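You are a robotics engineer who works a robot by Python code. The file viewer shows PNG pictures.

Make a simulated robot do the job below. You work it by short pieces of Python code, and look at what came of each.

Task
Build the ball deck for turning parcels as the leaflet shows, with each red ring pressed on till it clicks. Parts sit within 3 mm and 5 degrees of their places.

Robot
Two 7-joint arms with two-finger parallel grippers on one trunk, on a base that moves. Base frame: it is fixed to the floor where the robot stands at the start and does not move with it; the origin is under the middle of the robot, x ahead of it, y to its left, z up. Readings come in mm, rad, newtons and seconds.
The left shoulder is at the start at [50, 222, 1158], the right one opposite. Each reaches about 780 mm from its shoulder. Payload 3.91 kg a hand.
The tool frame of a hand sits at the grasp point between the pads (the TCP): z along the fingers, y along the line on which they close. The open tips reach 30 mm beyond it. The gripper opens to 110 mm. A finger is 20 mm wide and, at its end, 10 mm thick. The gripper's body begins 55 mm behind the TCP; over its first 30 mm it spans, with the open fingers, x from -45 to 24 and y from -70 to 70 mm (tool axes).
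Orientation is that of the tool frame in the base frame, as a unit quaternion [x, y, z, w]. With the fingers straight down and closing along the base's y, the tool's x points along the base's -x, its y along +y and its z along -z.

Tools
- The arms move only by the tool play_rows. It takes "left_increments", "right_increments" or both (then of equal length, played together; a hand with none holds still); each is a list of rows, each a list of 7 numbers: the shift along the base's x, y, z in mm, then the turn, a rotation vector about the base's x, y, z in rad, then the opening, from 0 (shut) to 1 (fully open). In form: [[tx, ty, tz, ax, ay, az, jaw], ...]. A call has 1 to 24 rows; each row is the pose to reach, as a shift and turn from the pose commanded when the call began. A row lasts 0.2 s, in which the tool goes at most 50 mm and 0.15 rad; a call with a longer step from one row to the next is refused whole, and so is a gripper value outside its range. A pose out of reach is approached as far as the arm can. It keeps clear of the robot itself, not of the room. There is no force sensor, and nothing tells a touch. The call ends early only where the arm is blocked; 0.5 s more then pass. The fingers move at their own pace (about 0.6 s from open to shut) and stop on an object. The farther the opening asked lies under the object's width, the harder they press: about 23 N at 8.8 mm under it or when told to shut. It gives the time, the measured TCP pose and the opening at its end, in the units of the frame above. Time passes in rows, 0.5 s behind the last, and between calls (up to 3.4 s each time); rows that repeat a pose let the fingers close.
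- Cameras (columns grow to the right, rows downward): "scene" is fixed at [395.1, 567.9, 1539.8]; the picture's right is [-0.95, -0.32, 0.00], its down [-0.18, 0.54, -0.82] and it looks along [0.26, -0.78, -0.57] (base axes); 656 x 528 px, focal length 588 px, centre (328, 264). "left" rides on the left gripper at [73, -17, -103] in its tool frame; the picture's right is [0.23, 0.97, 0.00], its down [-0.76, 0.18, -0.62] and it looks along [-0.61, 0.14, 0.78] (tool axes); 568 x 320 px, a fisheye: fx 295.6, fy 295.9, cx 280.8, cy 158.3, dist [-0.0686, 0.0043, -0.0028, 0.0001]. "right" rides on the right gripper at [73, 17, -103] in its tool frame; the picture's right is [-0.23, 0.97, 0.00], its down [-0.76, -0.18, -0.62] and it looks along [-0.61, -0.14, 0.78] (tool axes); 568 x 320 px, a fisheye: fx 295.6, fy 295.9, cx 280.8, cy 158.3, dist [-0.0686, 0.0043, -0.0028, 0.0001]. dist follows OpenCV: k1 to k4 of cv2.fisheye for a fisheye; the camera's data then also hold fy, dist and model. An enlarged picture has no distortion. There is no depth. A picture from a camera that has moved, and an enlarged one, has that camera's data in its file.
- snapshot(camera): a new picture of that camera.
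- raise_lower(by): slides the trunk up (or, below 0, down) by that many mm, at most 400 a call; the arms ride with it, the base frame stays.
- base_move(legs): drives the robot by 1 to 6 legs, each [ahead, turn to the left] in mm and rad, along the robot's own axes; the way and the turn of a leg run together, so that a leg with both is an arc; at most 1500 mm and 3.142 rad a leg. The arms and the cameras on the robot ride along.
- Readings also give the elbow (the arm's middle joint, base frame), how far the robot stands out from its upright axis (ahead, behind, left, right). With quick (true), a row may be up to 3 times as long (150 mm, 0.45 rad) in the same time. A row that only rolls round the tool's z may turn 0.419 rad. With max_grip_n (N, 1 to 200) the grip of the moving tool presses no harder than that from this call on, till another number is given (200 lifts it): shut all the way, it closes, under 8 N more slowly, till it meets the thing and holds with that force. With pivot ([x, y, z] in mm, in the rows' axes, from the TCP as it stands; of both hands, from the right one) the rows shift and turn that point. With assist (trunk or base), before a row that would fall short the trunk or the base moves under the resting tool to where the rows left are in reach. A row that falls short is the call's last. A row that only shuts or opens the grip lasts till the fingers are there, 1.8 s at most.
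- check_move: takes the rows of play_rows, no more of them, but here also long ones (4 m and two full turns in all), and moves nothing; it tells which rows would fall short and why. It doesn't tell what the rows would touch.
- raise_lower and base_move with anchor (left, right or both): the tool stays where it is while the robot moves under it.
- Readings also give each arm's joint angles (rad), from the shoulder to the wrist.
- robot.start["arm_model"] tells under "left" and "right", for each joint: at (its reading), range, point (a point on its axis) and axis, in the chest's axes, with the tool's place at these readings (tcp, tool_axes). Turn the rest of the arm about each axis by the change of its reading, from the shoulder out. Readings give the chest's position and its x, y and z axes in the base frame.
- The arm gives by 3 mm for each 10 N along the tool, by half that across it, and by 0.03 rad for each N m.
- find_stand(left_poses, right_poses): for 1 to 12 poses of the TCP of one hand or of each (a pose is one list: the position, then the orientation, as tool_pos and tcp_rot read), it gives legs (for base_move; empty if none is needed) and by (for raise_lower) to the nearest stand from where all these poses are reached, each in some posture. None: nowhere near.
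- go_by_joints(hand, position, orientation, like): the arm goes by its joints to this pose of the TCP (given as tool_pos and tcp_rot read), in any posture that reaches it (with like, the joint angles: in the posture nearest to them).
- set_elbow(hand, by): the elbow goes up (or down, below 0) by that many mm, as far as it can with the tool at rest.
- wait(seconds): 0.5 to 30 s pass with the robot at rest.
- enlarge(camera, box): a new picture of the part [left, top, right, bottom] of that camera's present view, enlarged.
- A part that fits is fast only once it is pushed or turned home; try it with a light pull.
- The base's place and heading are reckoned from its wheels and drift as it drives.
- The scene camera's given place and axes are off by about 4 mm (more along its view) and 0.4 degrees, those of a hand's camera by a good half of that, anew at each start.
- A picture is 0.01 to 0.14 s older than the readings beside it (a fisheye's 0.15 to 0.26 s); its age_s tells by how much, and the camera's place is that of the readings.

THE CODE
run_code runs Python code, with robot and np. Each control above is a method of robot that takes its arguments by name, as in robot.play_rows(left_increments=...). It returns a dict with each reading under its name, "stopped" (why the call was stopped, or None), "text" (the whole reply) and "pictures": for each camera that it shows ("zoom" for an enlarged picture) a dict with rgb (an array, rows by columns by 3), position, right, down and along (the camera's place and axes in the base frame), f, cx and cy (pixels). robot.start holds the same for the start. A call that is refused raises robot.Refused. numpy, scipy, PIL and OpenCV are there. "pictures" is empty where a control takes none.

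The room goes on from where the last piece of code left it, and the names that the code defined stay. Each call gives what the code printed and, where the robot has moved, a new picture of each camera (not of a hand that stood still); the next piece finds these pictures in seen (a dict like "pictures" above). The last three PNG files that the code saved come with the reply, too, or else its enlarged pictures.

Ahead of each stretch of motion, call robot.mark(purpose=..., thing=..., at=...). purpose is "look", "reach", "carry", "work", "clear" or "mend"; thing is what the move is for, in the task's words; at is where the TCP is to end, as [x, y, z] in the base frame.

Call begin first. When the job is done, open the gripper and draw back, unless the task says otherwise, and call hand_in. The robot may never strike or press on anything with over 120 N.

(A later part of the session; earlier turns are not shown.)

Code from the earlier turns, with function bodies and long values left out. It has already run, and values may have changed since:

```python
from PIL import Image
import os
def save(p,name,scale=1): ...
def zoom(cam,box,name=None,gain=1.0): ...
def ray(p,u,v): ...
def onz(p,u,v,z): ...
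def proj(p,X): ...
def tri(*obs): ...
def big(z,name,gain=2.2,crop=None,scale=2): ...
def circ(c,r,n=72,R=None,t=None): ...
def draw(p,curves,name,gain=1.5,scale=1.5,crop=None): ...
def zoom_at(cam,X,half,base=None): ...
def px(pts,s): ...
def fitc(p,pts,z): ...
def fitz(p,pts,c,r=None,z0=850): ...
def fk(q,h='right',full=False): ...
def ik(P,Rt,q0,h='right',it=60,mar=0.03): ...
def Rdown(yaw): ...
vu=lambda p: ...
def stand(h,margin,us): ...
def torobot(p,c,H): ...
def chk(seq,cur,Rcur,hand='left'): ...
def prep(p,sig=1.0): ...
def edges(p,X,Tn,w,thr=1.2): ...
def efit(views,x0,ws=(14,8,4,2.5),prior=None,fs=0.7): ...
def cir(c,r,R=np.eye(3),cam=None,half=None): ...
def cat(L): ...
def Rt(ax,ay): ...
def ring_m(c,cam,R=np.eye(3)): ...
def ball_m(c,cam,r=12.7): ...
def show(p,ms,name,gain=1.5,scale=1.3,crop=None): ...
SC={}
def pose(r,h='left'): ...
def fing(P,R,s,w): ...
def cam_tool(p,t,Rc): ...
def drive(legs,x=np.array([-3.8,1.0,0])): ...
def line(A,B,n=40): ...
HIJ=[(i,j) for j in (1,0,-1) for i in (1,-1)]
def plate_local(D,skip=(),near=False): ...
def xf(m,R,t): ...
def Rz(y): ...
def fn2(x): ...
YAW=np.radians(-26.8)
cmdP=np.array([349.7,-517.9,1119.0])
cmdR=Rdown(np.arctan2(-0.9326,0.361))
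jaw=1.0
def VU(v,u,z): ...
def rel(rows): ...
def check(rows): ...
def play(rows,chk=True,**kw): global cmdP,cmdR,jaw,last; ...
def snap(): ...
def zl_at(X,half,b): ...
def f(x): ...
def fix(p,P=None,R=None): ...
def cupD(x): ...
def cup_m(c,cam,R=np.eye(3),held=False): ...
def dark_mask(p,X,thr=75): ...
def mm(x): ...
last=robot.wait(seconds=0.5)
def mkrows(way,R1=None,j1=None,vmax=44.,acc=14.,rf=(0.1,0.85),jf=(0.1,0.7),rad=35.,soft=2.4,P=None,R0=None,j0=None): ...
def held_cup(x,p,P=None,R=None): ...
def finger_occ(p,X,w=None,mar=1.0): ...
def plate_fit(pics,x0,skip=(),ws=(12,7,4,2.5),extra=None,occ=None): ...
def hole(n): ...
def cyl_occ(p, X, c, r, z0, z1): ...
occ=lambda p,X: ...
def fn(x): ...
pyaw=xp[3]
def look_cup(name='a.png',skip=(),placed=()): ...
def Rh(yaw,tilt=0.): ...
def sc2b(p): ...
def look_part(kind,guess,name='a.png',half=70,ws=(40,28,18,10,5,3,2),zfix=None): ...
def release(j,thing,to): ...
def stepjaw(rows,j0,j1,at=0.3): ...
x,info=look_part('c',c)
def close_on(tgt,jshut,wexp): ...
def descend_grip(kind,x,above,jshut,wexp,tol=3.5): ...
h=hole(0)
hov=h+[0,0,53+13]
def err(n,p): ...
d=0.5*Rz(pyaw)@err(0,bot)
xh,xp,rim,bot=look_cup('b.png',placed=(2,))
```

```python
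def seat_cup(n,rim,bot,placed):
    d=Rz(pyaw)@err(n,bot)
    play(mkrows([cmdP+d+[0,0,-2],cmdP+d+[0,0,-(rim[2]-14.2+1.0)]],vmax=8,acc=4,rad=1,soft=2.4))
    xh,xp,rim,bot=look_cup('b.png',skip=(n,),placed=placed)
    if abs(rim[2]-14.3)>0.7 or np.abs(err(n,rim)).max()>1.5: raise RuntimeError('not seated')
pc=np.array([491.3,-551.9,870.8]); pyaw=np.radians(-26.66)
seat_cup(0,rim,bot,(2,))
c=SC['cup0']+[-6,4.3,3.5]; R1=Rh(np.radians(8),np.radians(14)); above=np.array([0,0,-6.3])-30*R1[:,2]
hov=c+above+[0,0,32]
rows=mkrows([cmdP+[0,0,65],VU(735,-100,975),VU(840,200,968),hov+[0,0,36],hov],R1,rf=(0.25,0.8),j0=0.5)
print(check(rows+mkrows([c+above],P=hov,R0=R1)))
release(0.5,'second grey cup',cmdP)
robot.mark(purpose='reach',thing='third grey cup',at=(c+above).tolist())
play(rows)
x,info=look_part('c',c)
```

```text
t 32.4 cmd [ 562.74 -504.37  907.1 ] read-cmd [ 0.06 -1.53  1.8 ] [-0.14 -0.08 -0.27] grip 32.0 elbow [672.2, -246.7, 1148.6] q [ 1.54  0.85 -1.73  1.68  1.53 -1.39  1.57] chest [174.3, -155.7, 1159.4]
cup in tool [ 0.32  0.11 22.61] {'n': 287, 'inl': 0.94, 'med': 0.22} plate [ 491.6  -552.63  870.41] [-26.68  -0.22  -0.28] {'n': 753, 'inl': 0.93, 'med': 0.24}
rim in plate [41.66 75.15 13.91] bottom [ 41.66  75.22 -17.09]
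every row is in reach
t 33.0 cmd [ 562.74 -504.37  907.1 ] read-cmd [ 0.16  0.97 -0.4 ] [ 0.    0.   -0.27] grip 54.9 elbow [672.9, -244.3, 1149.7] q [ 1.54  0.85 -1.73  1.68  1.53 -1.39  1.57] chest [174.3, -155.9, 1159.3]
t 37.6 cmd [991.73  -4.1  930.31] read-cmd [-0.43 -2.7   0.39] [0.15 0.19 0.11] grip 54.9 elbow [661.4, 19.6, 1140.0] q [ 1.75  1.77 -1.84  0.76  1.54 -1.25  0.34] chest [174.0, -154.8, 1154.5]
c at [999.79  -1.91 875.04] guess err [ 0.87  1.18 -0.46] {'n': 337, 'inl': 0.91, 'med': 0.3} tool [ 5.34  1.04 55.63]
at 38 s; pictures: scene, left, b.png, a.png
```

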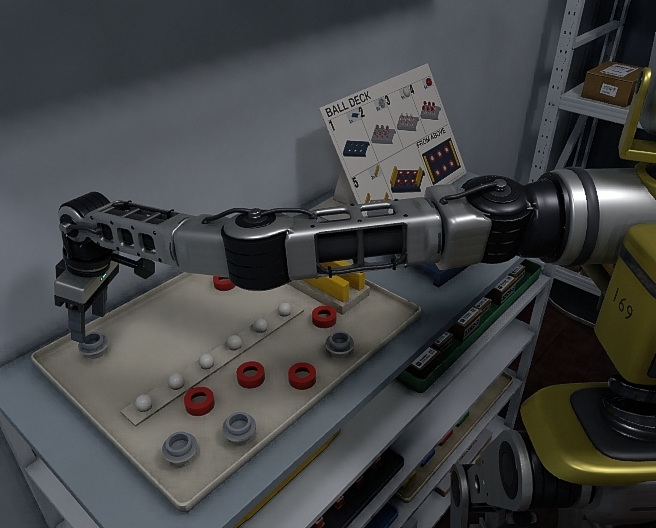

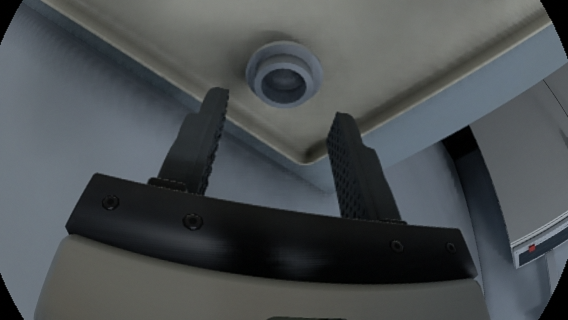

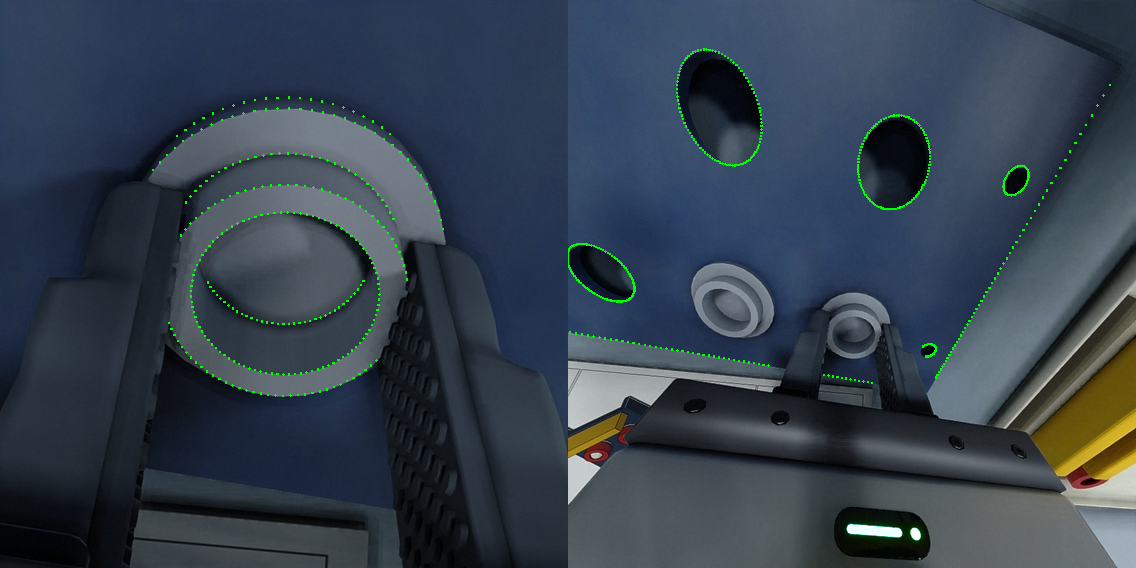

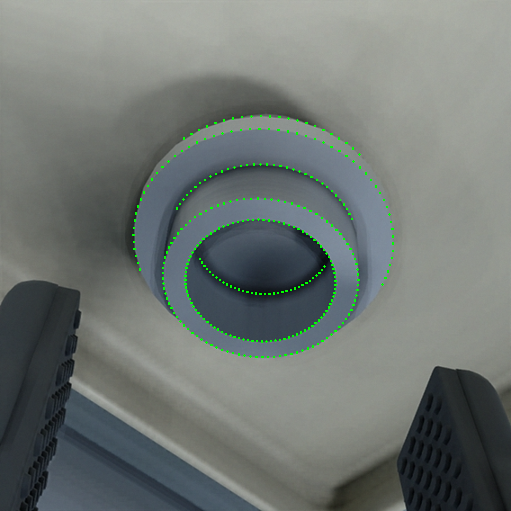

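```python
HELD=np.array([0,0,22.5])
def look_cup(name='a.png',skip=(),placed=()):
    L=fix(snap()); v=fix(zl_at(cmdP+cmdR@HELD,75,L)); w=fix(zoom('left',[60,0,500,200])); w2=fix(zoom('left',[100,20,460,190]))
    xh,i1=efit([(v,lambda x:held_cup(x,v))],[*(cmdP+cmdR@HELD),0,0],ws=(20,12,6,3,2))
    def occ(p,X):
        o=finger_occ(p,X,mar=2)|cyl_occ(p,X,xh[:3],25.5,xh[2]-14,xh[2]-10)|cyl_occ(p,X,xh[:3],19,xh[2]-10,xh[2])|cyl_occ(p,X,xh[:3],17,max(xh[2]-31,pc[2]+1),xh[2]-12)
        for n in placed: o|=cyl_occ(p,X,hole(n),26,pc[2]+2,pc[2]+4)|cyl_occ(p,X,hole(n),19.5,pc[2]+4,pc[2]+14)
        return o
    xp,i2,V=plate_fit([w,w2],[*pc,pyaw,0,0],skip=tuple(skip)+tuple(placed),occ=occ,ws=(12,7,4,2.5,2))
    Rp=Rt(xp[4],xp[5])@Rz(xp[3]); ax=Rt(*xh[3:5])[:,2]
    print('cup in tool',cmdR.T@(xh[:3]-cmdP),i1,'plate',xp[:3],np.degrees(xp[3:]),i2)
    rim=Rp.T@(xh[:3]-xp[:3]); bot=Rp.T@(xh[:3]-31*ax-xp[:3]); print('rim in plate',rim,'bottom',bot)
    show(v,[held_cup(xh,v)],'t1.png',scale=.8); show(w,[V[0][1](xp)],'t2.png',1.8,.8)
    Image.fromarray(np.hstack([np.array(Image.open(t)) for t in ('t1.png','t2.png')])).save(name); os.remove('t1.png'); os.remove('t2.png')
    return xh,xp,rim,bot
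descend_grip('c',x-[0.6,1.2,0],above,0.15,30.5)
HELD=cmdR.T@(-above); print(HELD)
R1=Rh(YAW,np.radians(14)); h=hole(4); hov=h+[0,0,31+12]-R1@HELD
robot.mark(purpose='carry',thing='third grey cup into its hole',at=(hov-[0,0,29]).tolist())
play(mkrows([cmdP+[0,0,75],VU(800,130,988),VU(715,-120,990),hov+[0,0,48],hov],R1,rf=(0.15,0.65)))
xh,xp,rim,bot=look_cup('b.png',placed=(0,2)); print(err(4,bot))
```

```text
t 39.0 cmd [992.    -4.12 897.85] read-cmd [-0.2  -0.58 -0.15] [0.15 0.19 0.11] grip 54.9 elbow [667.8, 16.4, 1141.1] q [ 1.75  1.74 -2.05  0.71  1.7  -1.12  0.32] chest [174.0, -154.8, 1154.5]
c at [998.94  -1.8  875.68] guess err [-0.25  1.31  0.64] {'n': 326, 'inl': 0.89, 'med': 0.36} tool [-1.62  1.34 23.25]
t 39.9 cmd [991.75  -2.81 898.49] read-cmd [ 0.15 -2.59 -0.49] [0.15 0.19 0.11] grip 30.1 elbow [665.3, 15.4, 1140.1] q [ 1.75  1.74 -2.05  0.71  1.7  -1.12  0.32] chest [173.8, -154.9, 1154.5]
[-1.52 -0.   23.89]
t 45.0 cmd [ 488.7  -634.5   937.21] read-cmd [-0.   -1.8  -1.61] [-0.02  0.31 -0.  ] grip 30.1 elbow [577.1, -361.4, 1153.2] q [ 1.57  0.34 -1.69  1.26  1.37 -1.48  1.67] chest [174.1, -154.9, 1155.0]
t 45.4 cmd [ 488.7  -634.5   936.61] read-cmd [ 0.3  -1.8  -1.01] [-0.02  0.31 -0.  ] grip 30.1 elbow [577.1, -361.4, 1153.2] q [ 1.57  0.34 -1.69  1.26  1.37 -1.48  1.67] chest [174.1, -154.9, 1155.0]
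cup in tool [-2.38  0.09 23.51] {'n': 267, 'inl': 0.95, 'med': 0.19} plate [ 493.17 -551.17  871.98] [-26.83  -0.16  -0.54] {'n': 832, 'inl': 0.97, 'med': 0.14}
rim in plate [ 42.02 -76.21  42.12] bottom [ 41.94 -76.45  11.12]
[0.06 1.45 0.  ]
at 45 s; pictures: scene, left, a.png, b.png
```

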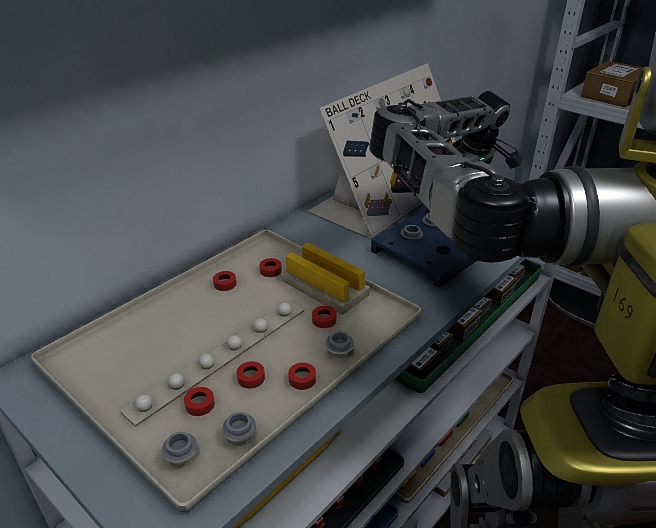

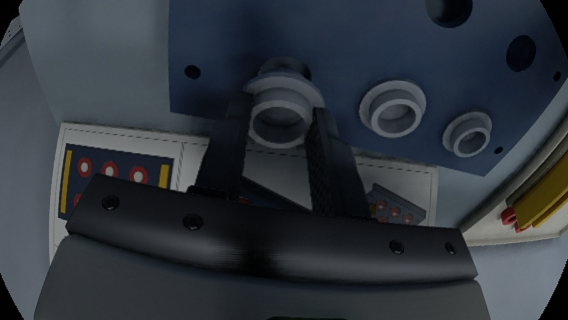

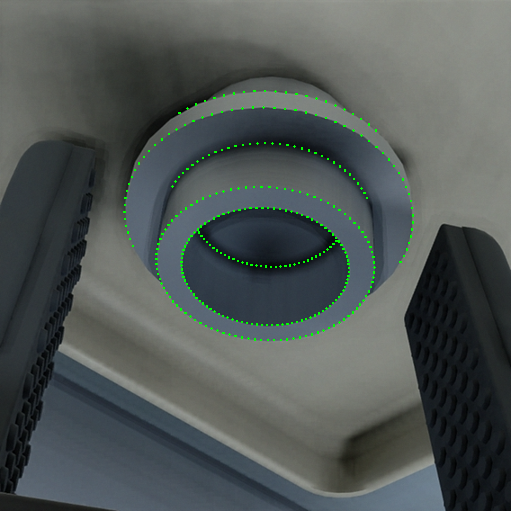

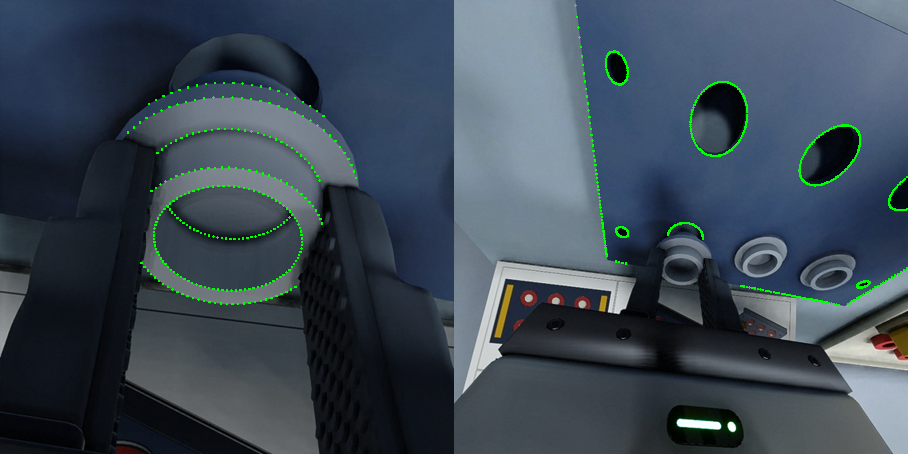

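```python
_mk=mkrows
def mkrows(way,*a_,**kw):
    r=_mk(way,*a_,**kw)
    if len(r)>24 and 'vmax' not in kw:
        for vm,ac in ((47,15),(49.5,17),(49.5,22)):
            r=_mk(way,*a_,**dict(kw,vmax=vm,acc=ac))
            if len(r)<=24: break
    return r
def fine_cup(n,bot,placed,fr=0.6):
    d=fr*Rz(pyaw)@err(n,bot)
    play(mkrows([cmdP+d+[0,0,-(bot[2]-3)]],vmax=8,acc=4,soft=1.6))
    xh,xp,rim,bot=look_cup('b.png',placed=placed); print('left over',err(n,bot))
    if np.abs(err(n,bot)).max()>1.3: raise RuntimeError('off')
    seat_cup(n,rim,bot,placed)
fine_cup(4,bot,(0,2),1.0)
c=SC['cup5']+[-4.5,2.5,3]; R1=Rh(YAW); above=np.array([0,0,22.]); hov=c+above+[0,0,32]
rows=mkrows([cmdP+[0,0,65],VU(730,-100,975),VU(730,150,970),hov+[0,0,36],hov],R1,rf=(0.15,0.7),j0=0.5)
print(len(rows),check(rows+mkrows([c+above],P=hov,R0=R1)))
```

```text
t 46.5 cmd [ 489.41 -633.23  928.49] read-cmd [-0.21 -1.67 -2.09] [-0.02  0.31 -0.  ] grip 30.1 elbow [579.6, -360.4, 1145.7] q [ 1.56  0.35 -1.7   1.27  1.35 -1.46  1.68] chest [174.1, -154.9, 1155.0]
cup in tool [-2.39  0.09 23.52] {'n': 261, 'inl': 0.96, 'med': 0.19} plate [ 492.21 -551.37  872.69] [-26.84  -0.16  -0.56] {'n': 786, 'inl': 0.96, 'med': 0.14}
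rim in plate [ 42.8  -74.14  33.27] bottom [ 42.72 -74.37   2.27]
left over [-0.72 -0.63  0.  ]
t 47.8 cmd [ 488.48 -633.47  908.42] read-cmd [-0.18 -1.33 -0.52] [-0.02  0.31 -0.  ] grip 30.1 elbow [578.5, -363.6, 1142.0] q [ 1.55  0.34 -1.74  1.25  1.36 -1.42  1.69] chest [175.6, -154.5, 1150.5]
cup in tool [-2.45  0.11 23.61] {'n': 268, 'inl': 0.94, 'med': 0.19} plate [ 492.07 -551.63  871.82] [-26.8   -0.21  -0.55] {'n': 716, 'inl': 0.96, 'med': 0.14}
rim in plate [ 41.93 -74.53  13.93] bottom [ 41.91 -74.72 -17.07]
24 every row is in reach
at 48 s; pictures: scene, left, b.png
```

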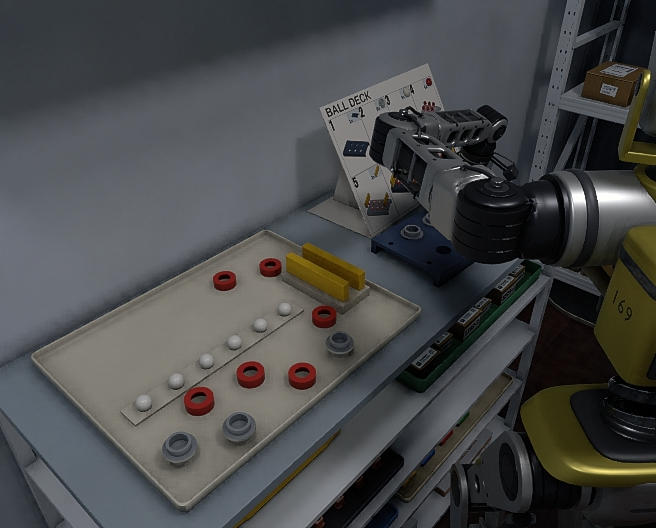

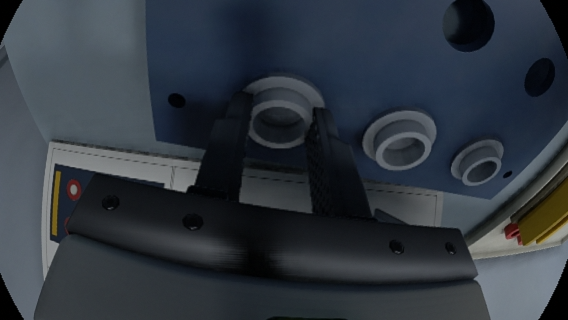

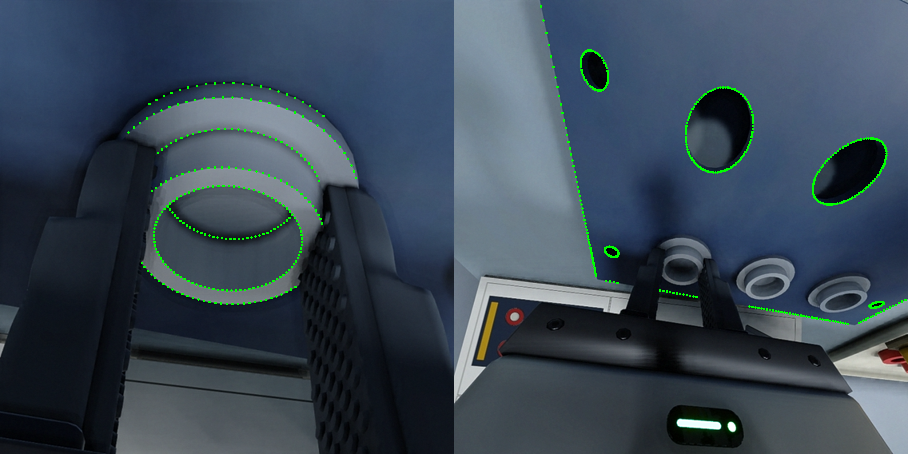

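```python
release(0.5,'third grey cup',cmdP)
robot.mark(purpose='reach',thing='fourth grey cup',at=(c+above).tolist())
play(rows)
x,info=look_part('c',c)
h=hole(5); hov=h+[0,0,53+12]
rr=mkrows([x+above+[0,0,75],VU(720,170,988),VU(700,-120,990),hov+[0,0,48],hov],P=x+above)
print(len(rr),check([(x+above,cmdR,0.5)]+rr))
```

```text
t 48.4 cmd [ 488.48 -633.47  908.42] read-cmd [ 0.02 -1.33 -0.62] [-0.02  0.31 -0.  ] grip 55.0 elbow [578.5, -363.6, 1142.0] q [ 1.55  0.34 -1.74  1.26  1.36 -1.42  1.69] chest [175.6, -154.5, 1150.4]
t 54.4 cmd [753.75 135.25 929.  ] read-cmd [0.15 2.05 0.2 ] [-0.31  0.19 -0.13] grip 55.0 elbow [504.7, 135.6, 1261.8] q [ 1.05  2.51 -1.85  1.58  2.06 -1.02 -0.41] chest [175.7, -154.6, 1150.9]
c at [751.67 133.02 873.72] guess err [-2.08 -2.23 -1.28] {'n': 338, 'inl': 0.99, 'med': 0.27} tool [ 0.85 -2.93 55.28]
24 left hand would fall short: row 19, 20, 21, 22, 23, 24 (row 19: joint 1, 2 at its end (1 is at the shoulder); short by 27.0 mm and 0.0 rad; another posture of the arm reaches the last pose; with assist the robot looks for a place from which the rows are in reach)
at 54 s; pictures: scene, left, a.png
```

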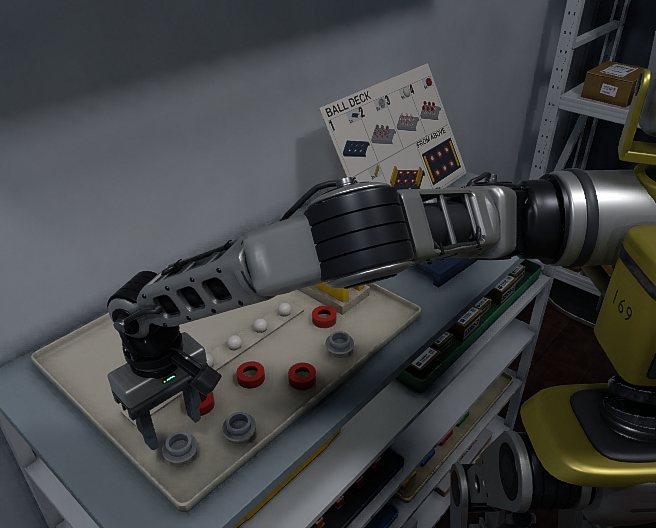

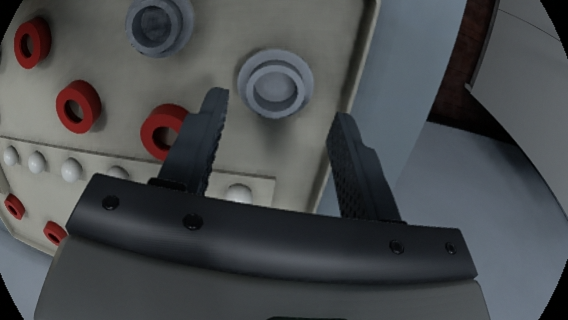

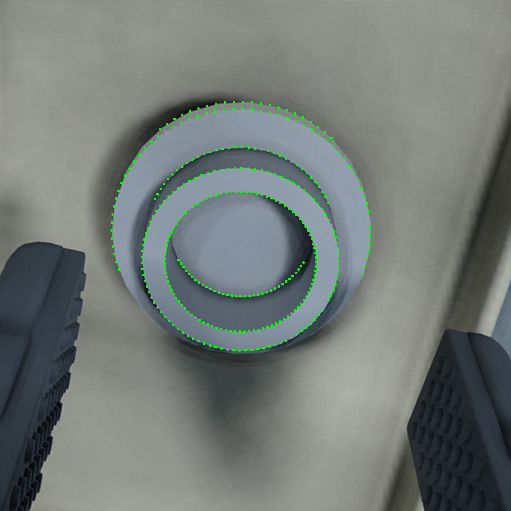

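```python
g=x+above
for n in (5,3,1):
  hov=hole(n)+[0,0,65]
  for nm,mid in [('a',[VU(720,170,988),VU(700,-120,990)]),('b',[VU(780,230,988),VU(770,-60,990)]),('c',[VU(760,100,988)]),('d',[VU(820,150,988)]),('e',[VU(720,170,1030),VU(700,-120,1030)]),('f',[VU(680,170,985),VU(680,-120,985)])]:
    rr=mkrows([g+[0,0,60]]+mid+[hov+[0,0,48],hov],P=g)
    print(n,nm,len(rr),check([(g,cmdR,0.5)]+rr)[:130])
```

```text
5 a 24 left hand would fall short: row 19, 20, 21, 22, 23, 24 (row 19: joint 1, 2 at its end (1 is at the shoulder); short by 28.0 mm and
5 b 24 every row is in reach
5 c 24 every row is in reach
5 d 24 every row is in reach
5 e 24 left hand would fall short: row 19, 20, 21, 22, 23, 24 (row 19: joint 1, 2 at its end (1 is at the shoulder); short by 27.0 mm and
5 f 24 left hand would fall short: row 7 (row 7: joint 2, 5 at its end (1 is at the shoulder); short by 36.0 mm and 0.0 rad; another post
3 a 24 every row is in reach
3 b 24 every row is in reach
3 c 24 every row is in reach
3 d 24 every row is in reach
3 e 24 left hand would fall short: row 21, 22, 23, 24 (row 21: joint 1, 2 at its end (1 is at the shoulder); short by 28.0 mm and 0.0 rad
3 f 23 left hand would fall short: row 7, 8, 9, 10, 11, 12, 13, 14, 21, 22, 23, 24 (row 7: joint 2, 5 at its end (1 is at the shoulder); 
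1 a 22 every row is in reach
1 b 23 every row is in reach
1 c 22 every row is in reach
1 d 23 every row is in reach
1 e 23 every row is in reach
1 f 22 left hand would fall short: row 7 (row 7: joint 2, 5 at its end (1 is at the shoulder); short by 23.0 mm and 0.0 rad; another post
at 54 s; pictures: scene
```

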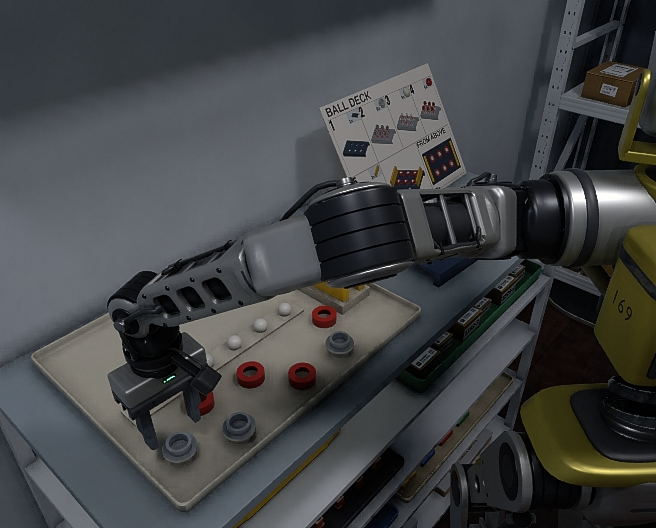

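```python
descend_grip('c',x,above,0.15,30.5)
HELD=np.array([0,0,22.5]); hov=hole(5)+[0,0,65]
robot.mark(purpose='carry',thing='fourth grey cup into its hole',at=(hov-[0,0,29]).tolist())
play(mkrows([cmdP+[0,0,60],VU(805,150,988),hov+[0,0,48],hov]))
xh,xp,rim,bot=look_cup('b.png',placed=(0,2,4)); print(err(5,bot))
```

```text
t 55.6 cmd [751.67 133.02 895.72] read-cmd [ 0.83  0.88 -0.62] [-0.28  0.3  -0.13] grip 55.0 elbow [512.0, 136.7, 1248.1] q [ 1.1   2.47 -1.93  1.57  2.02 -0.96 -0.39] chest [175.6, -154.5, 1150.9]
c at [750.42 134.56 873.87] guess err [-1.25  1.54  0.15] {'n': 342, 'inl': 0.96, 'med': 0.31} tool [ 1.81  0.81 21.85]
t 56.2 cmd [750.42 134.56 895.87] read-cmd [0.48 1.64 0.73] [ 0.03 -0.36 -0.16] grip 29.8 elbow [510.8, 138.5, 1248.8] q [ 1.1   2.48 -1.94  1.58  2.02 -0.94 -0.38] chest [175.5, -154.7, 1151.0]
t 61.8 cmd [ 420.11 -600.08  935.8 ] read-cmd [ 0.09 -1.22 -0.5 ] [-0.   -0.   -0.16] grip 30.1 elbow [571.1, -357.7, 1092.9] q [ 1.35  0.32 -1.31  1.36  1.32 -1.7   1.72] chest [175.7, -154.6, 1150.0]
cup in tool [ 0.33  0.14 20.79] {'n': 283, 'inl': 0.98, 'med': 0.2} plate [ 491.58 -551.66  872.08] [-26.72  -0.12  -0.38] {'n': 732, 'inl': 0.99, 'med': 0.17}
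rim in plate [-42.1  -75.19  43.31] bottom [-42.06 -75.48  12.31]
[0.06 0.48 0.  ]
at 62 s; pictures: scene, left, a.png, b.png
```

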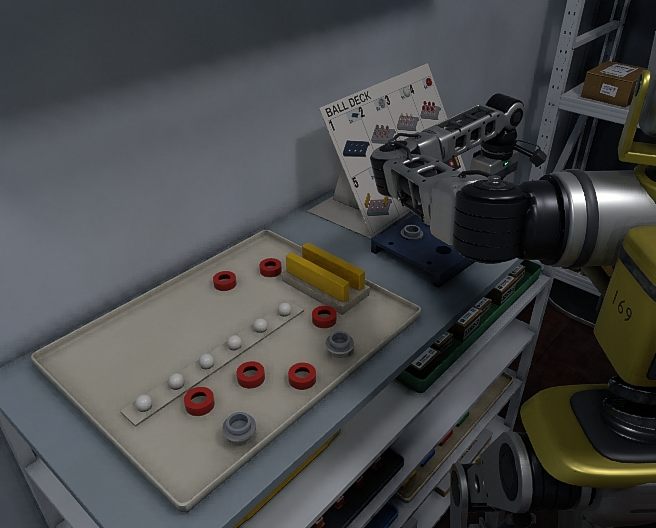

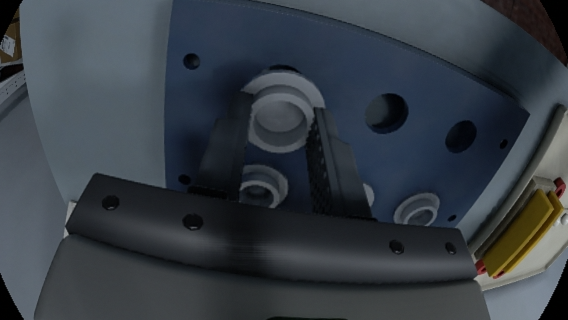

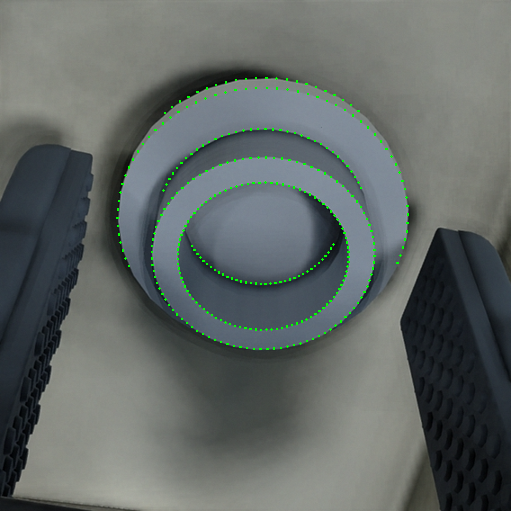

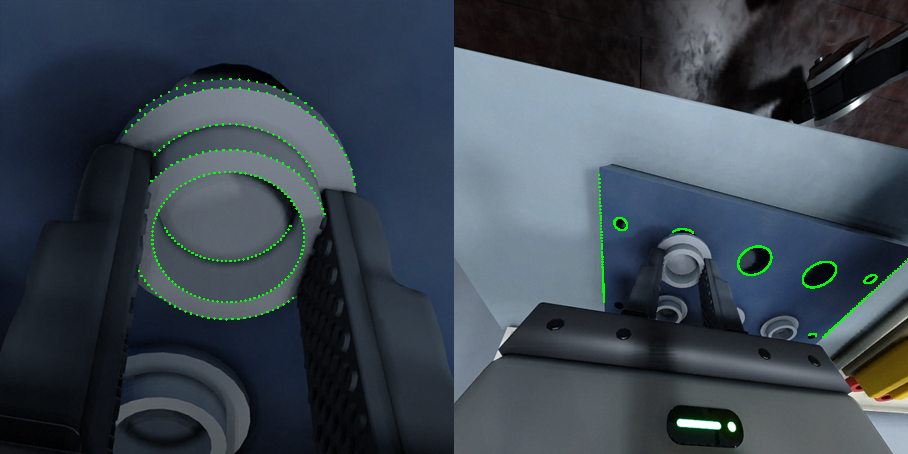

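```python
HELD=np.array([0.3,0.1,20.8])
fine_cup(5,bot,(0,2,4),1.0)
c=SC['cup4']+[-6.5,1.5,2]; hov=c+above+[0,0,32]
for nm,mid in [('a',[VU(730,100,972)]),('b',[VU(780,130,972)]),('c',[VU(700,-80,972),VU(720,170,970)])]:
  for yw in (YAW,np.radians(10)):
    R1=Rh(yw)
    rows=mkrows([cmdP+[0,0,65]]+mid+[hov+[0,0,36],hov],R1,j0=0.5); g=c+above
    back=mkrows([g+[0,0,60],VU(800,150,988),hole(3)+[0,0,113],hole(3)+[0,0,65]],Rh(YAW),P=g,R0=R1)
    print(nm,round(yw,2),len(rows),check(rows[1::2]+[(g,R1,.5)]+back[1::2]+[back[-1]])[:150])
```

```text
t 62.8 cmd [ 420.38 -599.68  926.49] read-cmd [-1.18 -0.32 -0.69] [-0.   -0.   -0.16] grip 30.1 elbow [574.1, -354.7, 1084.4] q [ 1.33  0.32 -1.32  1.37  1.31 -1.69  1.73] chest [175.7, -154.6, 1150.0]
cup in tool [ 0.33  0.13 20.84] {'n': 282, 'inl': 0.98, 'med': 0.2} plate [ 493.22 -552.51  872.5 ] [-26.72  -0.02  -0.27] {'n': 623, 'inl': 1.0, 'med': 0.16}
rim in plate [-44.03 -74.7   33.47] bottom [-43.92 -75.02   2.47]
left over [1.92 0.02 0.  ]
Traceback (most recent call last):
  File "code48", line 3, in <module>
    fine_cup(5,bot,(0,2,4),1.0)
    ~~~~~~~~^^^^^^^^^^^^^^^^^^^
  File "code44", line 14, in fine_cup
    if np.abs(err(n,bot)).max()>1.3: raise RuntimeError('off')
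                                     ^^^^^^^^^^^^^^^^^^^^^^^^^
RuntimeError: off
at 63 s; pictures: scene, left, b.png
```

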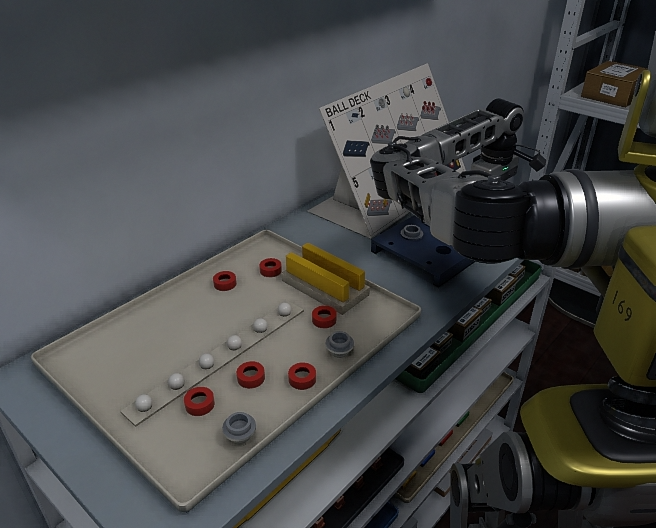

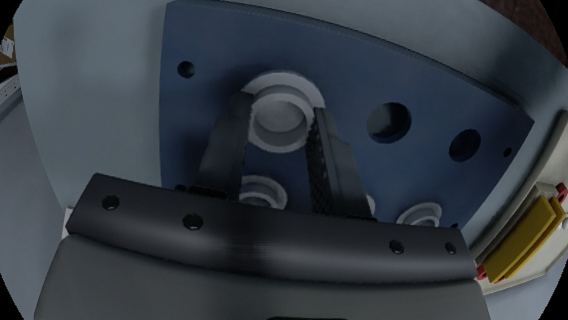

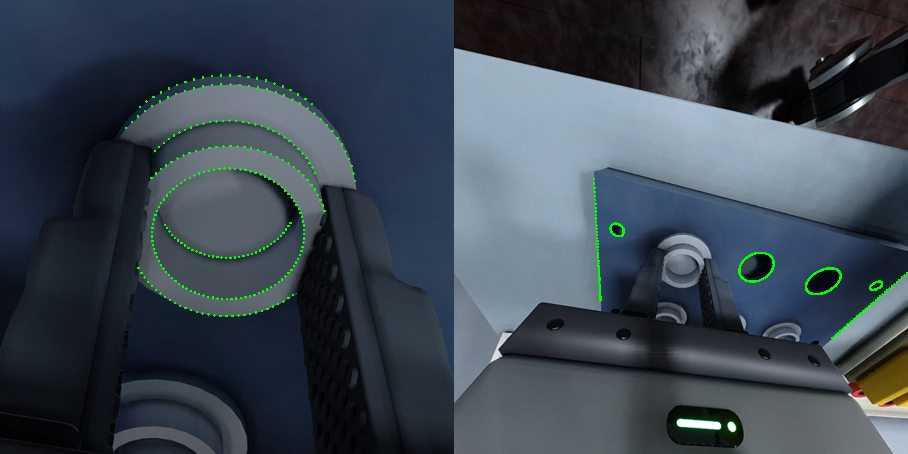

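```python
d=Rz(pyaw)@err(5,bot)
play([(cmdP+d*0.85+[0,0,-.5],cmdR,jaw),(cmdP+d+[0,0,-.6],cmdR,jaw)],chk=False)
xh,xp,rim,bot=look_cup('b.png',placed=(0,2,4)); print(err(5,bot))
```

```text
t 63.3 cmd [ 420.65 -599.27  925.89] read-cmd [ 0.35 -0.53  0.31] [-0.   -0.   -0.16] grip 30.1 elbow [573.5, -356.8, 1088.2] q [ 1.33  0.33 -1.32  1.37  1.31 -1.69  1.73] chest [175.7, -154.6, 1150.0]
cup in tool [ 0.33  0.12 20.84] {'n': 282, 'inl': 0.97, 'med': 0.19} plate [ 492.97 -551.71  872.25] [-26.71  -0.05  -0.25] {'n': 621, 'inl': 1.0, 'med': 0.14}
rim in plate [-43.42 -74.83  33.09] bottom [-43.31 -75.13   2.09]
[1.31 0.13 0.  ]
at 63 s; pictures: scene, b.png
```

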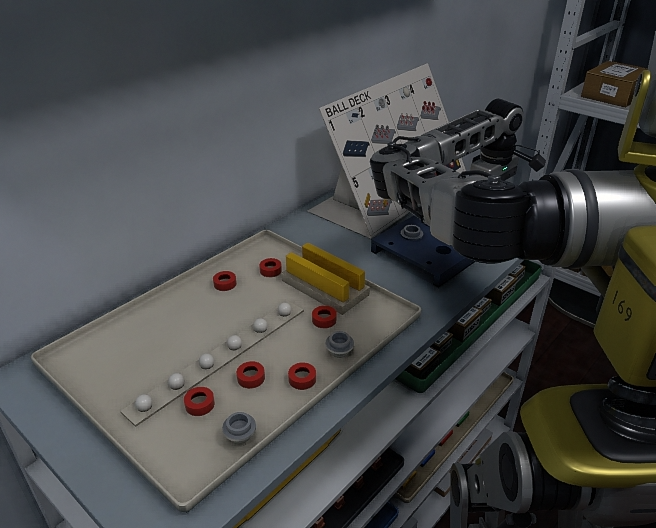

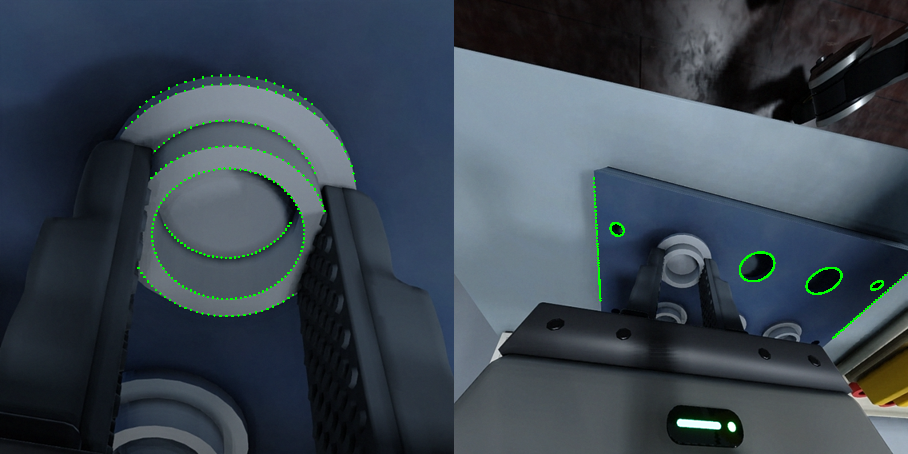

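```python
seat_cup(5,rim,bot+[0.15,0,0],(0,2,4))
c=SC['cup4']+[-6.5,1.5,2]; hov=c+above+[0,0,32]
for nm,mid in [('a',[VU(730,100,972)]),('b',[VU(780,130,972)]),('c',[VU(700,-80,972),VU(720,170,970)])]:
  for yw in (YAW,np.radians(10)):
    R1=Rh(yw)
    rows=mkrows([cmdP+[0,0,65]]+mid+[hov+[0,0,36],hov],R1,j0=0.5); g=c+above
    back=mkrows([g+[0,0,60],VU(800,150,988),hole(3)+[0,0,113],hole(3)+[0,0,65]],Rh(YAW),P=g,R0=R1)
    print(nm,round(yw,2),len(rows),check(rows[1::2]+[(g,R1,.5)]+back[1::2]+[back[-1]])[:150])
```

```text
t 64.7 cmd [ 421.74 -599.67  906.  ] read-cmd [-0.24 -0.23  0.6 ] [-0.   -0.   -0.16] grip 30.1 elbow [571.6, -353.8, 1074.8] q [ 1.3   0.32 -1.33  1.35  1.28 -1.66  1.71] chest [175.6, -154.4, 1150.0]
cup in tool [ 0.31  0.12 20.85] {'n': 282, 'inl': 0.98, 'med': 0.18} plate [ 491.8  -551.77  871.54] [-26.7   -0.04  -0.24] {'n': 570, 'inl': 0.99, 'med': 0.15}
rim in plate [-41.31 -74.14  13.88] bottom [-41.17 -74.35 -17.12]
a -0.47 24 left hand would fall short: row 9, 10, 11, 12, 13, 14 (row 9: joint 2 at its end (1 is at the shoulder); short by 80.0 mm and 0.0 rad; another posture
a 0.17 24 left hand would fall short: row 9, 10, 11, 12, 13, 14 (row 9: joint 2 at its end (1 is at the shoulder); short by 80.0 mm and 0.035 rad; another postu
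b -0.47 23 left hand would fall short: row 9, 10, 11, 12, 13 (row 9: joint 2 at its end (1 is at the shoulder); short by 16.0 mm and 0.0 rad; another posture of 
b 0.17 23 left hand would fall short: row 9, 10, 11, 12, 13 (row 9: joint 2 at its end (1 is at the shoulder); short by 16.0 mm and 0.0 rad; another posture of 
c -0.47 24 left hand would fall short: row 9, 10, 11, 12, 13, 14 (row 9: joint 2 at its end (1 is at the shoulder); short by 70.0 mm and 0.0 rad; another posture
c 0.17 24 left hand would fall short: row 9, 10, 11, 12, 13, 14 (row 9: joint 2 at its end (1 is at the shoulder); short by 71.0 mm and 0.035 rad; another postu
at 65 s; pictures: scene, left, b.png
```

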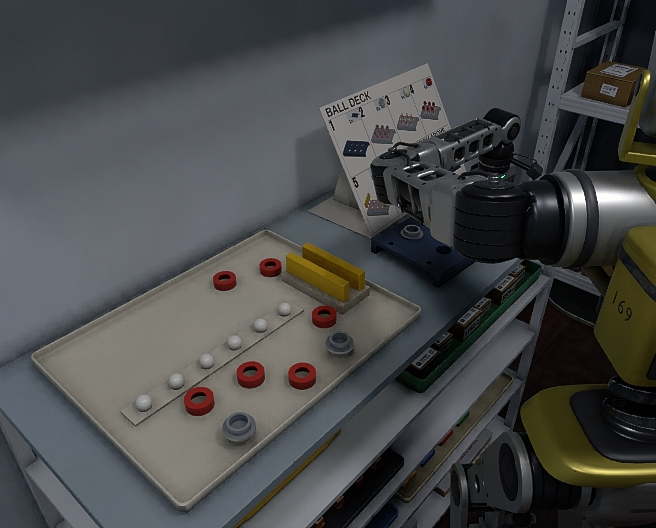

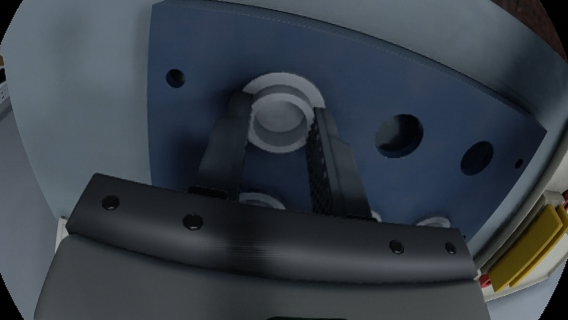

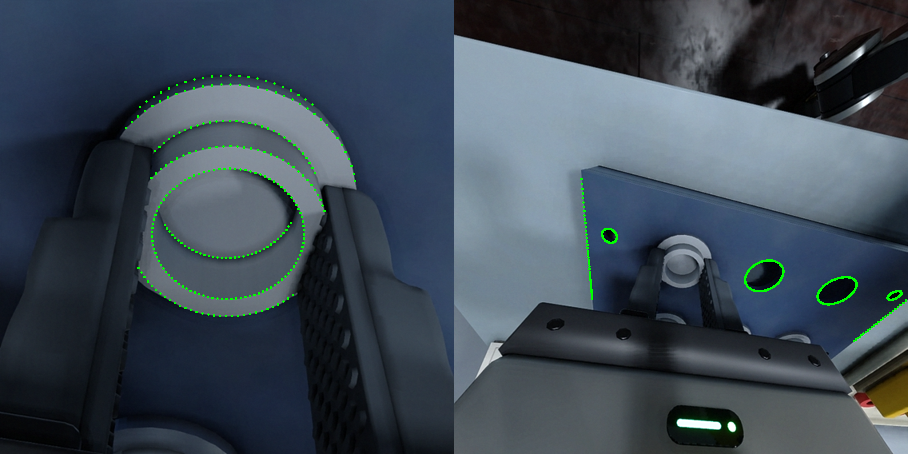

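```python
def cup_above(R1): 
    t=np.arcsin(abs(R1[2,0])); return np.array([0,0,-(8.4-10*np.sin(t))])-30*R1[:,2]
for nm,mid in [('a',[VU(750,100,972)]),('b',[VU(790,160,972)])]:
  for tl in (-8,-12,-16):
   for yw in (YAW,np.radians(-5)):
    R1=Rh(yw,np.radians(tl)); ab=cup_above(R1); g=c+ab; hov=g+[0,0,32]
    rows=mkrows([cmdP+[0,0,65]]+mid+[hov+[0,0,36],hov],R1,j0=0.5,rf=(.15,.7))
    back=mkrows([g+[0,0,60],VU(790,150,988),hole(3)+ab+[0,0,91],hole(3)+ab+[0,0,43]],Rh(YAW,np.radians(tl)),P=g,R0=R1)
    print(nm,tl,round(yw,2),len(rows),check(rows[1::2]+[(g,R1,.5)]+back[1::2]+[back[-1]])[:130])
```

```text
a -8 -0.47 24 left hand would fall short: row 10, 11, 12, 13 (row 10: joint 2 at its end (1 is at the shoulder); short by 29.0 mm and 0.0 rad; a
a -8 -0.09 24 left hand would fall short: row 10, 22, 23, 24 (row 10: joint 2 at its end (1 is at the shoulder); short by 36.0 mm and 0.0 rad; a
a -12 -0.47 24 every row is in reach
a -12 -0.09 24 every row is in reach
a -16 -0.47 24 every row is in reach
a -16 -0.09 24 every row is in reach
b -8 -0.47 24 left hand would fall short: row 22, 23, 24 (row 22: joint 1, 2 at its end (1 is at the shoulder); short by 21.0 mm and 0.0 rad; an
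b -8 -0.09 24 left hand would fall short: row 22, 23, 24 (row 22: joint 1, 2 at its end (1 is at the shoulder); short by 20.0 mm and 0.0 rad; an
b -12 -0.47 24 every row is in reach
b -12 -0.09 24 every row is in reach
b -16 -0.47 24 every row is in reach
b -16 -0.09 24 every row is in reach
at 65 s; pictures: scene
```

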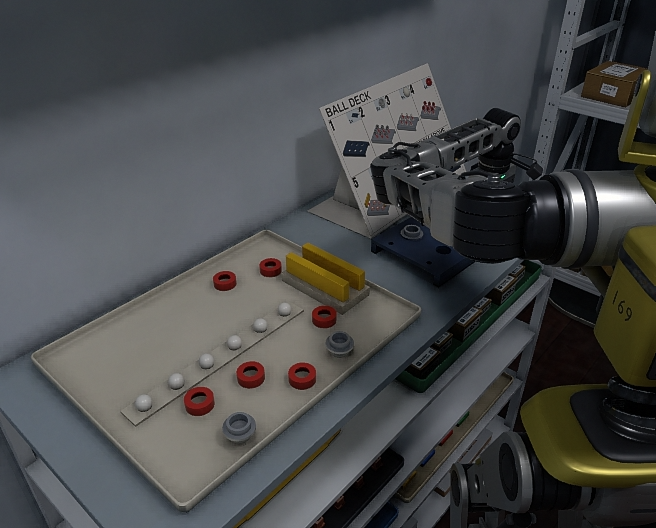

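```python
R1=Rh(YAW,np.radians(-14)); above=cup_above(R1); g=c+above; hov=g+[0,0,32]
release(0.5,'fourth grey cup',cmdP)
robot.mark(purpose='reach',thing='fifth grey cup',at=g.tolist())
play(mkrows([cmdP+[0,0,65],VU(765,120,972),hov+[0,0,36],hov],R1,rf=(.15,.7)))
x,info=look_part('c',c)
g=x+above
for mid in (VU(790,150,988),VU(760,120,988)):
    back=mkrows([g+[0,0,60],mid,hole(3)+above+[0,0,91],hole(3)+above+[0,0,43]],P=g); print(check([(g,cmdR,.5)]+back)[:130])
```

```text
t 65.3 cmd [ 421.74 -599.67  906.  ] read-cmd [-0.94 -0.33 -0.3 ] [ 0.11 -0.03 -0.16] grip 54.7 elbow [571.6, -353.8, 1074.8] q [ 1.29  0.32 -1.33  1.35  1.28 -1.66  1.71] chest [173.2, -155.3, 1151.6]
t 70.4 cmd [694.75  72.36 929.13] read-cmd [ 0.75 -0.76 -0.13] [-0.11 -0.28 -0.1 ] grip 54.7 elbow [498.6, 143.0, 1248.8] q [ 1.13  2.53 -1.74  1.87  1.82 -1.31 -0.02] chest [173.4, -156.0, 1152.7]
c at [687.89  77.18 874.24] guess err [-0.38  1.55  0.24] {'n': 328, 'inl': 0.95, 'med': 0.21} tool [-5.23  1.21 55.26]
every row is in reach
every row is in reach
at 70 s; pictures: scene, left, a.png
```

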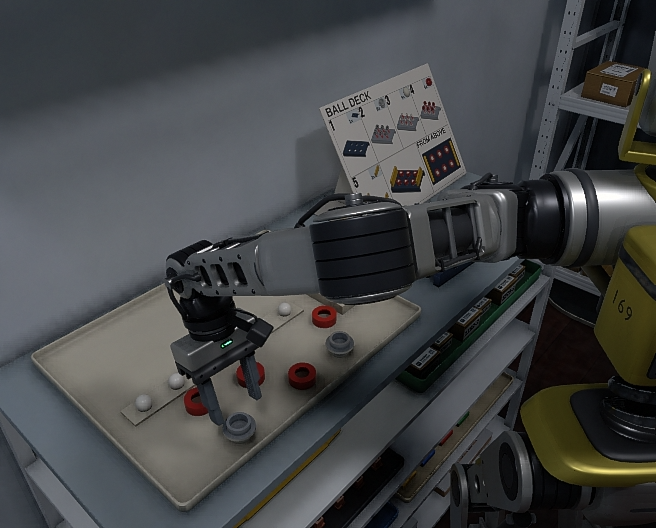

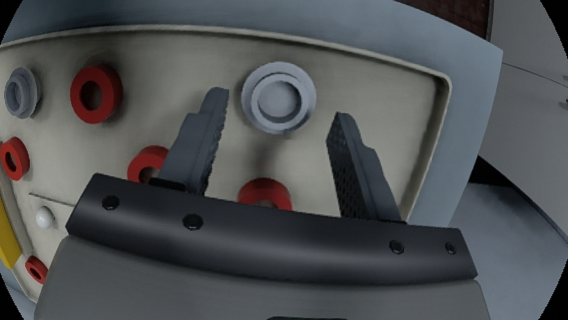

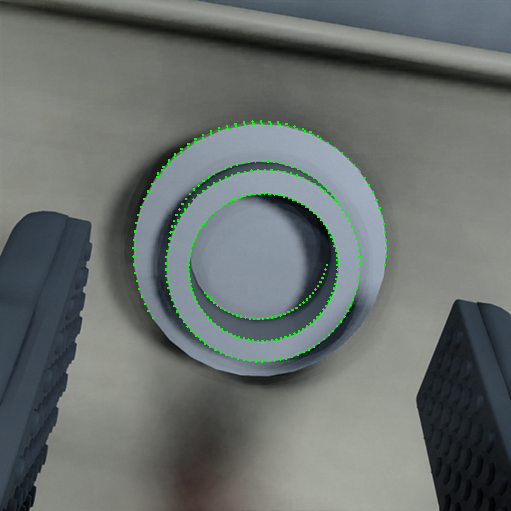

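```python
def plate_local(D,skip=()):
    L=[cir([i*D['pv'],j*D['pu'],0],D['R']) for n,(i,j) in enumerate(HIJ) if n not in skip]
    for i in (1,-1):
        for j in (1,-1):
            c=cir([i*D['sv'],j*D['su'],0],D['r']); L.append(tuple(t[::2] for t in c))
    hv,hu=D['hv'],D['hu']
    L+=[line([hv,-hu,0],[hv,hu,0],80),line([-hv,-hu,0],[-hv,hu,0],80),line([-hv,hu,0],[hv,hu,0],60),line([-hv,-hu,0],[hv,-hu,0],60)]
    return cat(L)
pc=np.array([492.0,-551.8,871.6])
descend_grip('c',x,above+[0,0,0.3],0.15,30.5)
HELD=cmdR.T@(-above); hov=hole(3)+above+[0,0,43]
robot.mark(purpose='carry',thing='fifth grey cup into its hole',at=(hov-[0,0,29]).tolist())
play(mkrows([cmdP+[0,0,60],VU(780,140,990),hov+[0,0,48],hov]))
xh,xp,rim,bot=look_cup('b.png',placed=(0,2,4,5)); print(err(3,bot))
```

```text
t 71.6 cmd [694.37  73.9  897.67] read-cmd [ 0.63 -0.7   0.53] [ 0.09 -0.31 -0.38] grip 54.7 elbow [509.3, 142.2, 1239.6] q [ 1.16  2.48 -1.84  1.85  1.77 -1.23 -0.01] chest [173.5, -156.0, 1152.7]
c at [688.35  77.   873.84] guess err [ 0.45 -0.17 -0.4 ] {'n': 337, 'inl': 0.95, 'med': 0.2} tool [ 0.81  0.05 24.76]
t 72.4 cmd [694.37  73.9  897.67] read-cmd [ 0.13 -1.4   0.03] [-0.03  0.18 -0.34] grip 31.6 elbow [509.3, 142.1, 1235.9] q [ 1.16  2.48 -1.84  1.84  1.78 -1.24 -0.01] chest [173.4, -156.0, 1152.7]
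t 77.1 cmd [ 460.94 -536.23  937.73] read-cmd [ 0.26 -0.77 -0.93] [-0.27  0.01 -0.09] grip 31.7 elbow [624.1, -299.6, 1079.5] q [ 1.26  0.58 -1.22  1.53  1.55 -1.72  1.66] chest [173.5, -156.1, 1152.5]
cup in tool [ 2.16  0.06 23.59] {'n': 277, 'inl': 0.97, 'med': 0.19} plate [ 491.43 -551.43  871.17] [-26.64  -0.22  -0.32] {'n': 644, 'inl': 0.99, 'med': 0.13}
rim in plate [-41.57  -0.04  44.47] bottom [-41.55   0.18  13.47]
[-0.45 -0.18  0.  ]
at 77 s; pictures: scene, left, a.png, b.png
```

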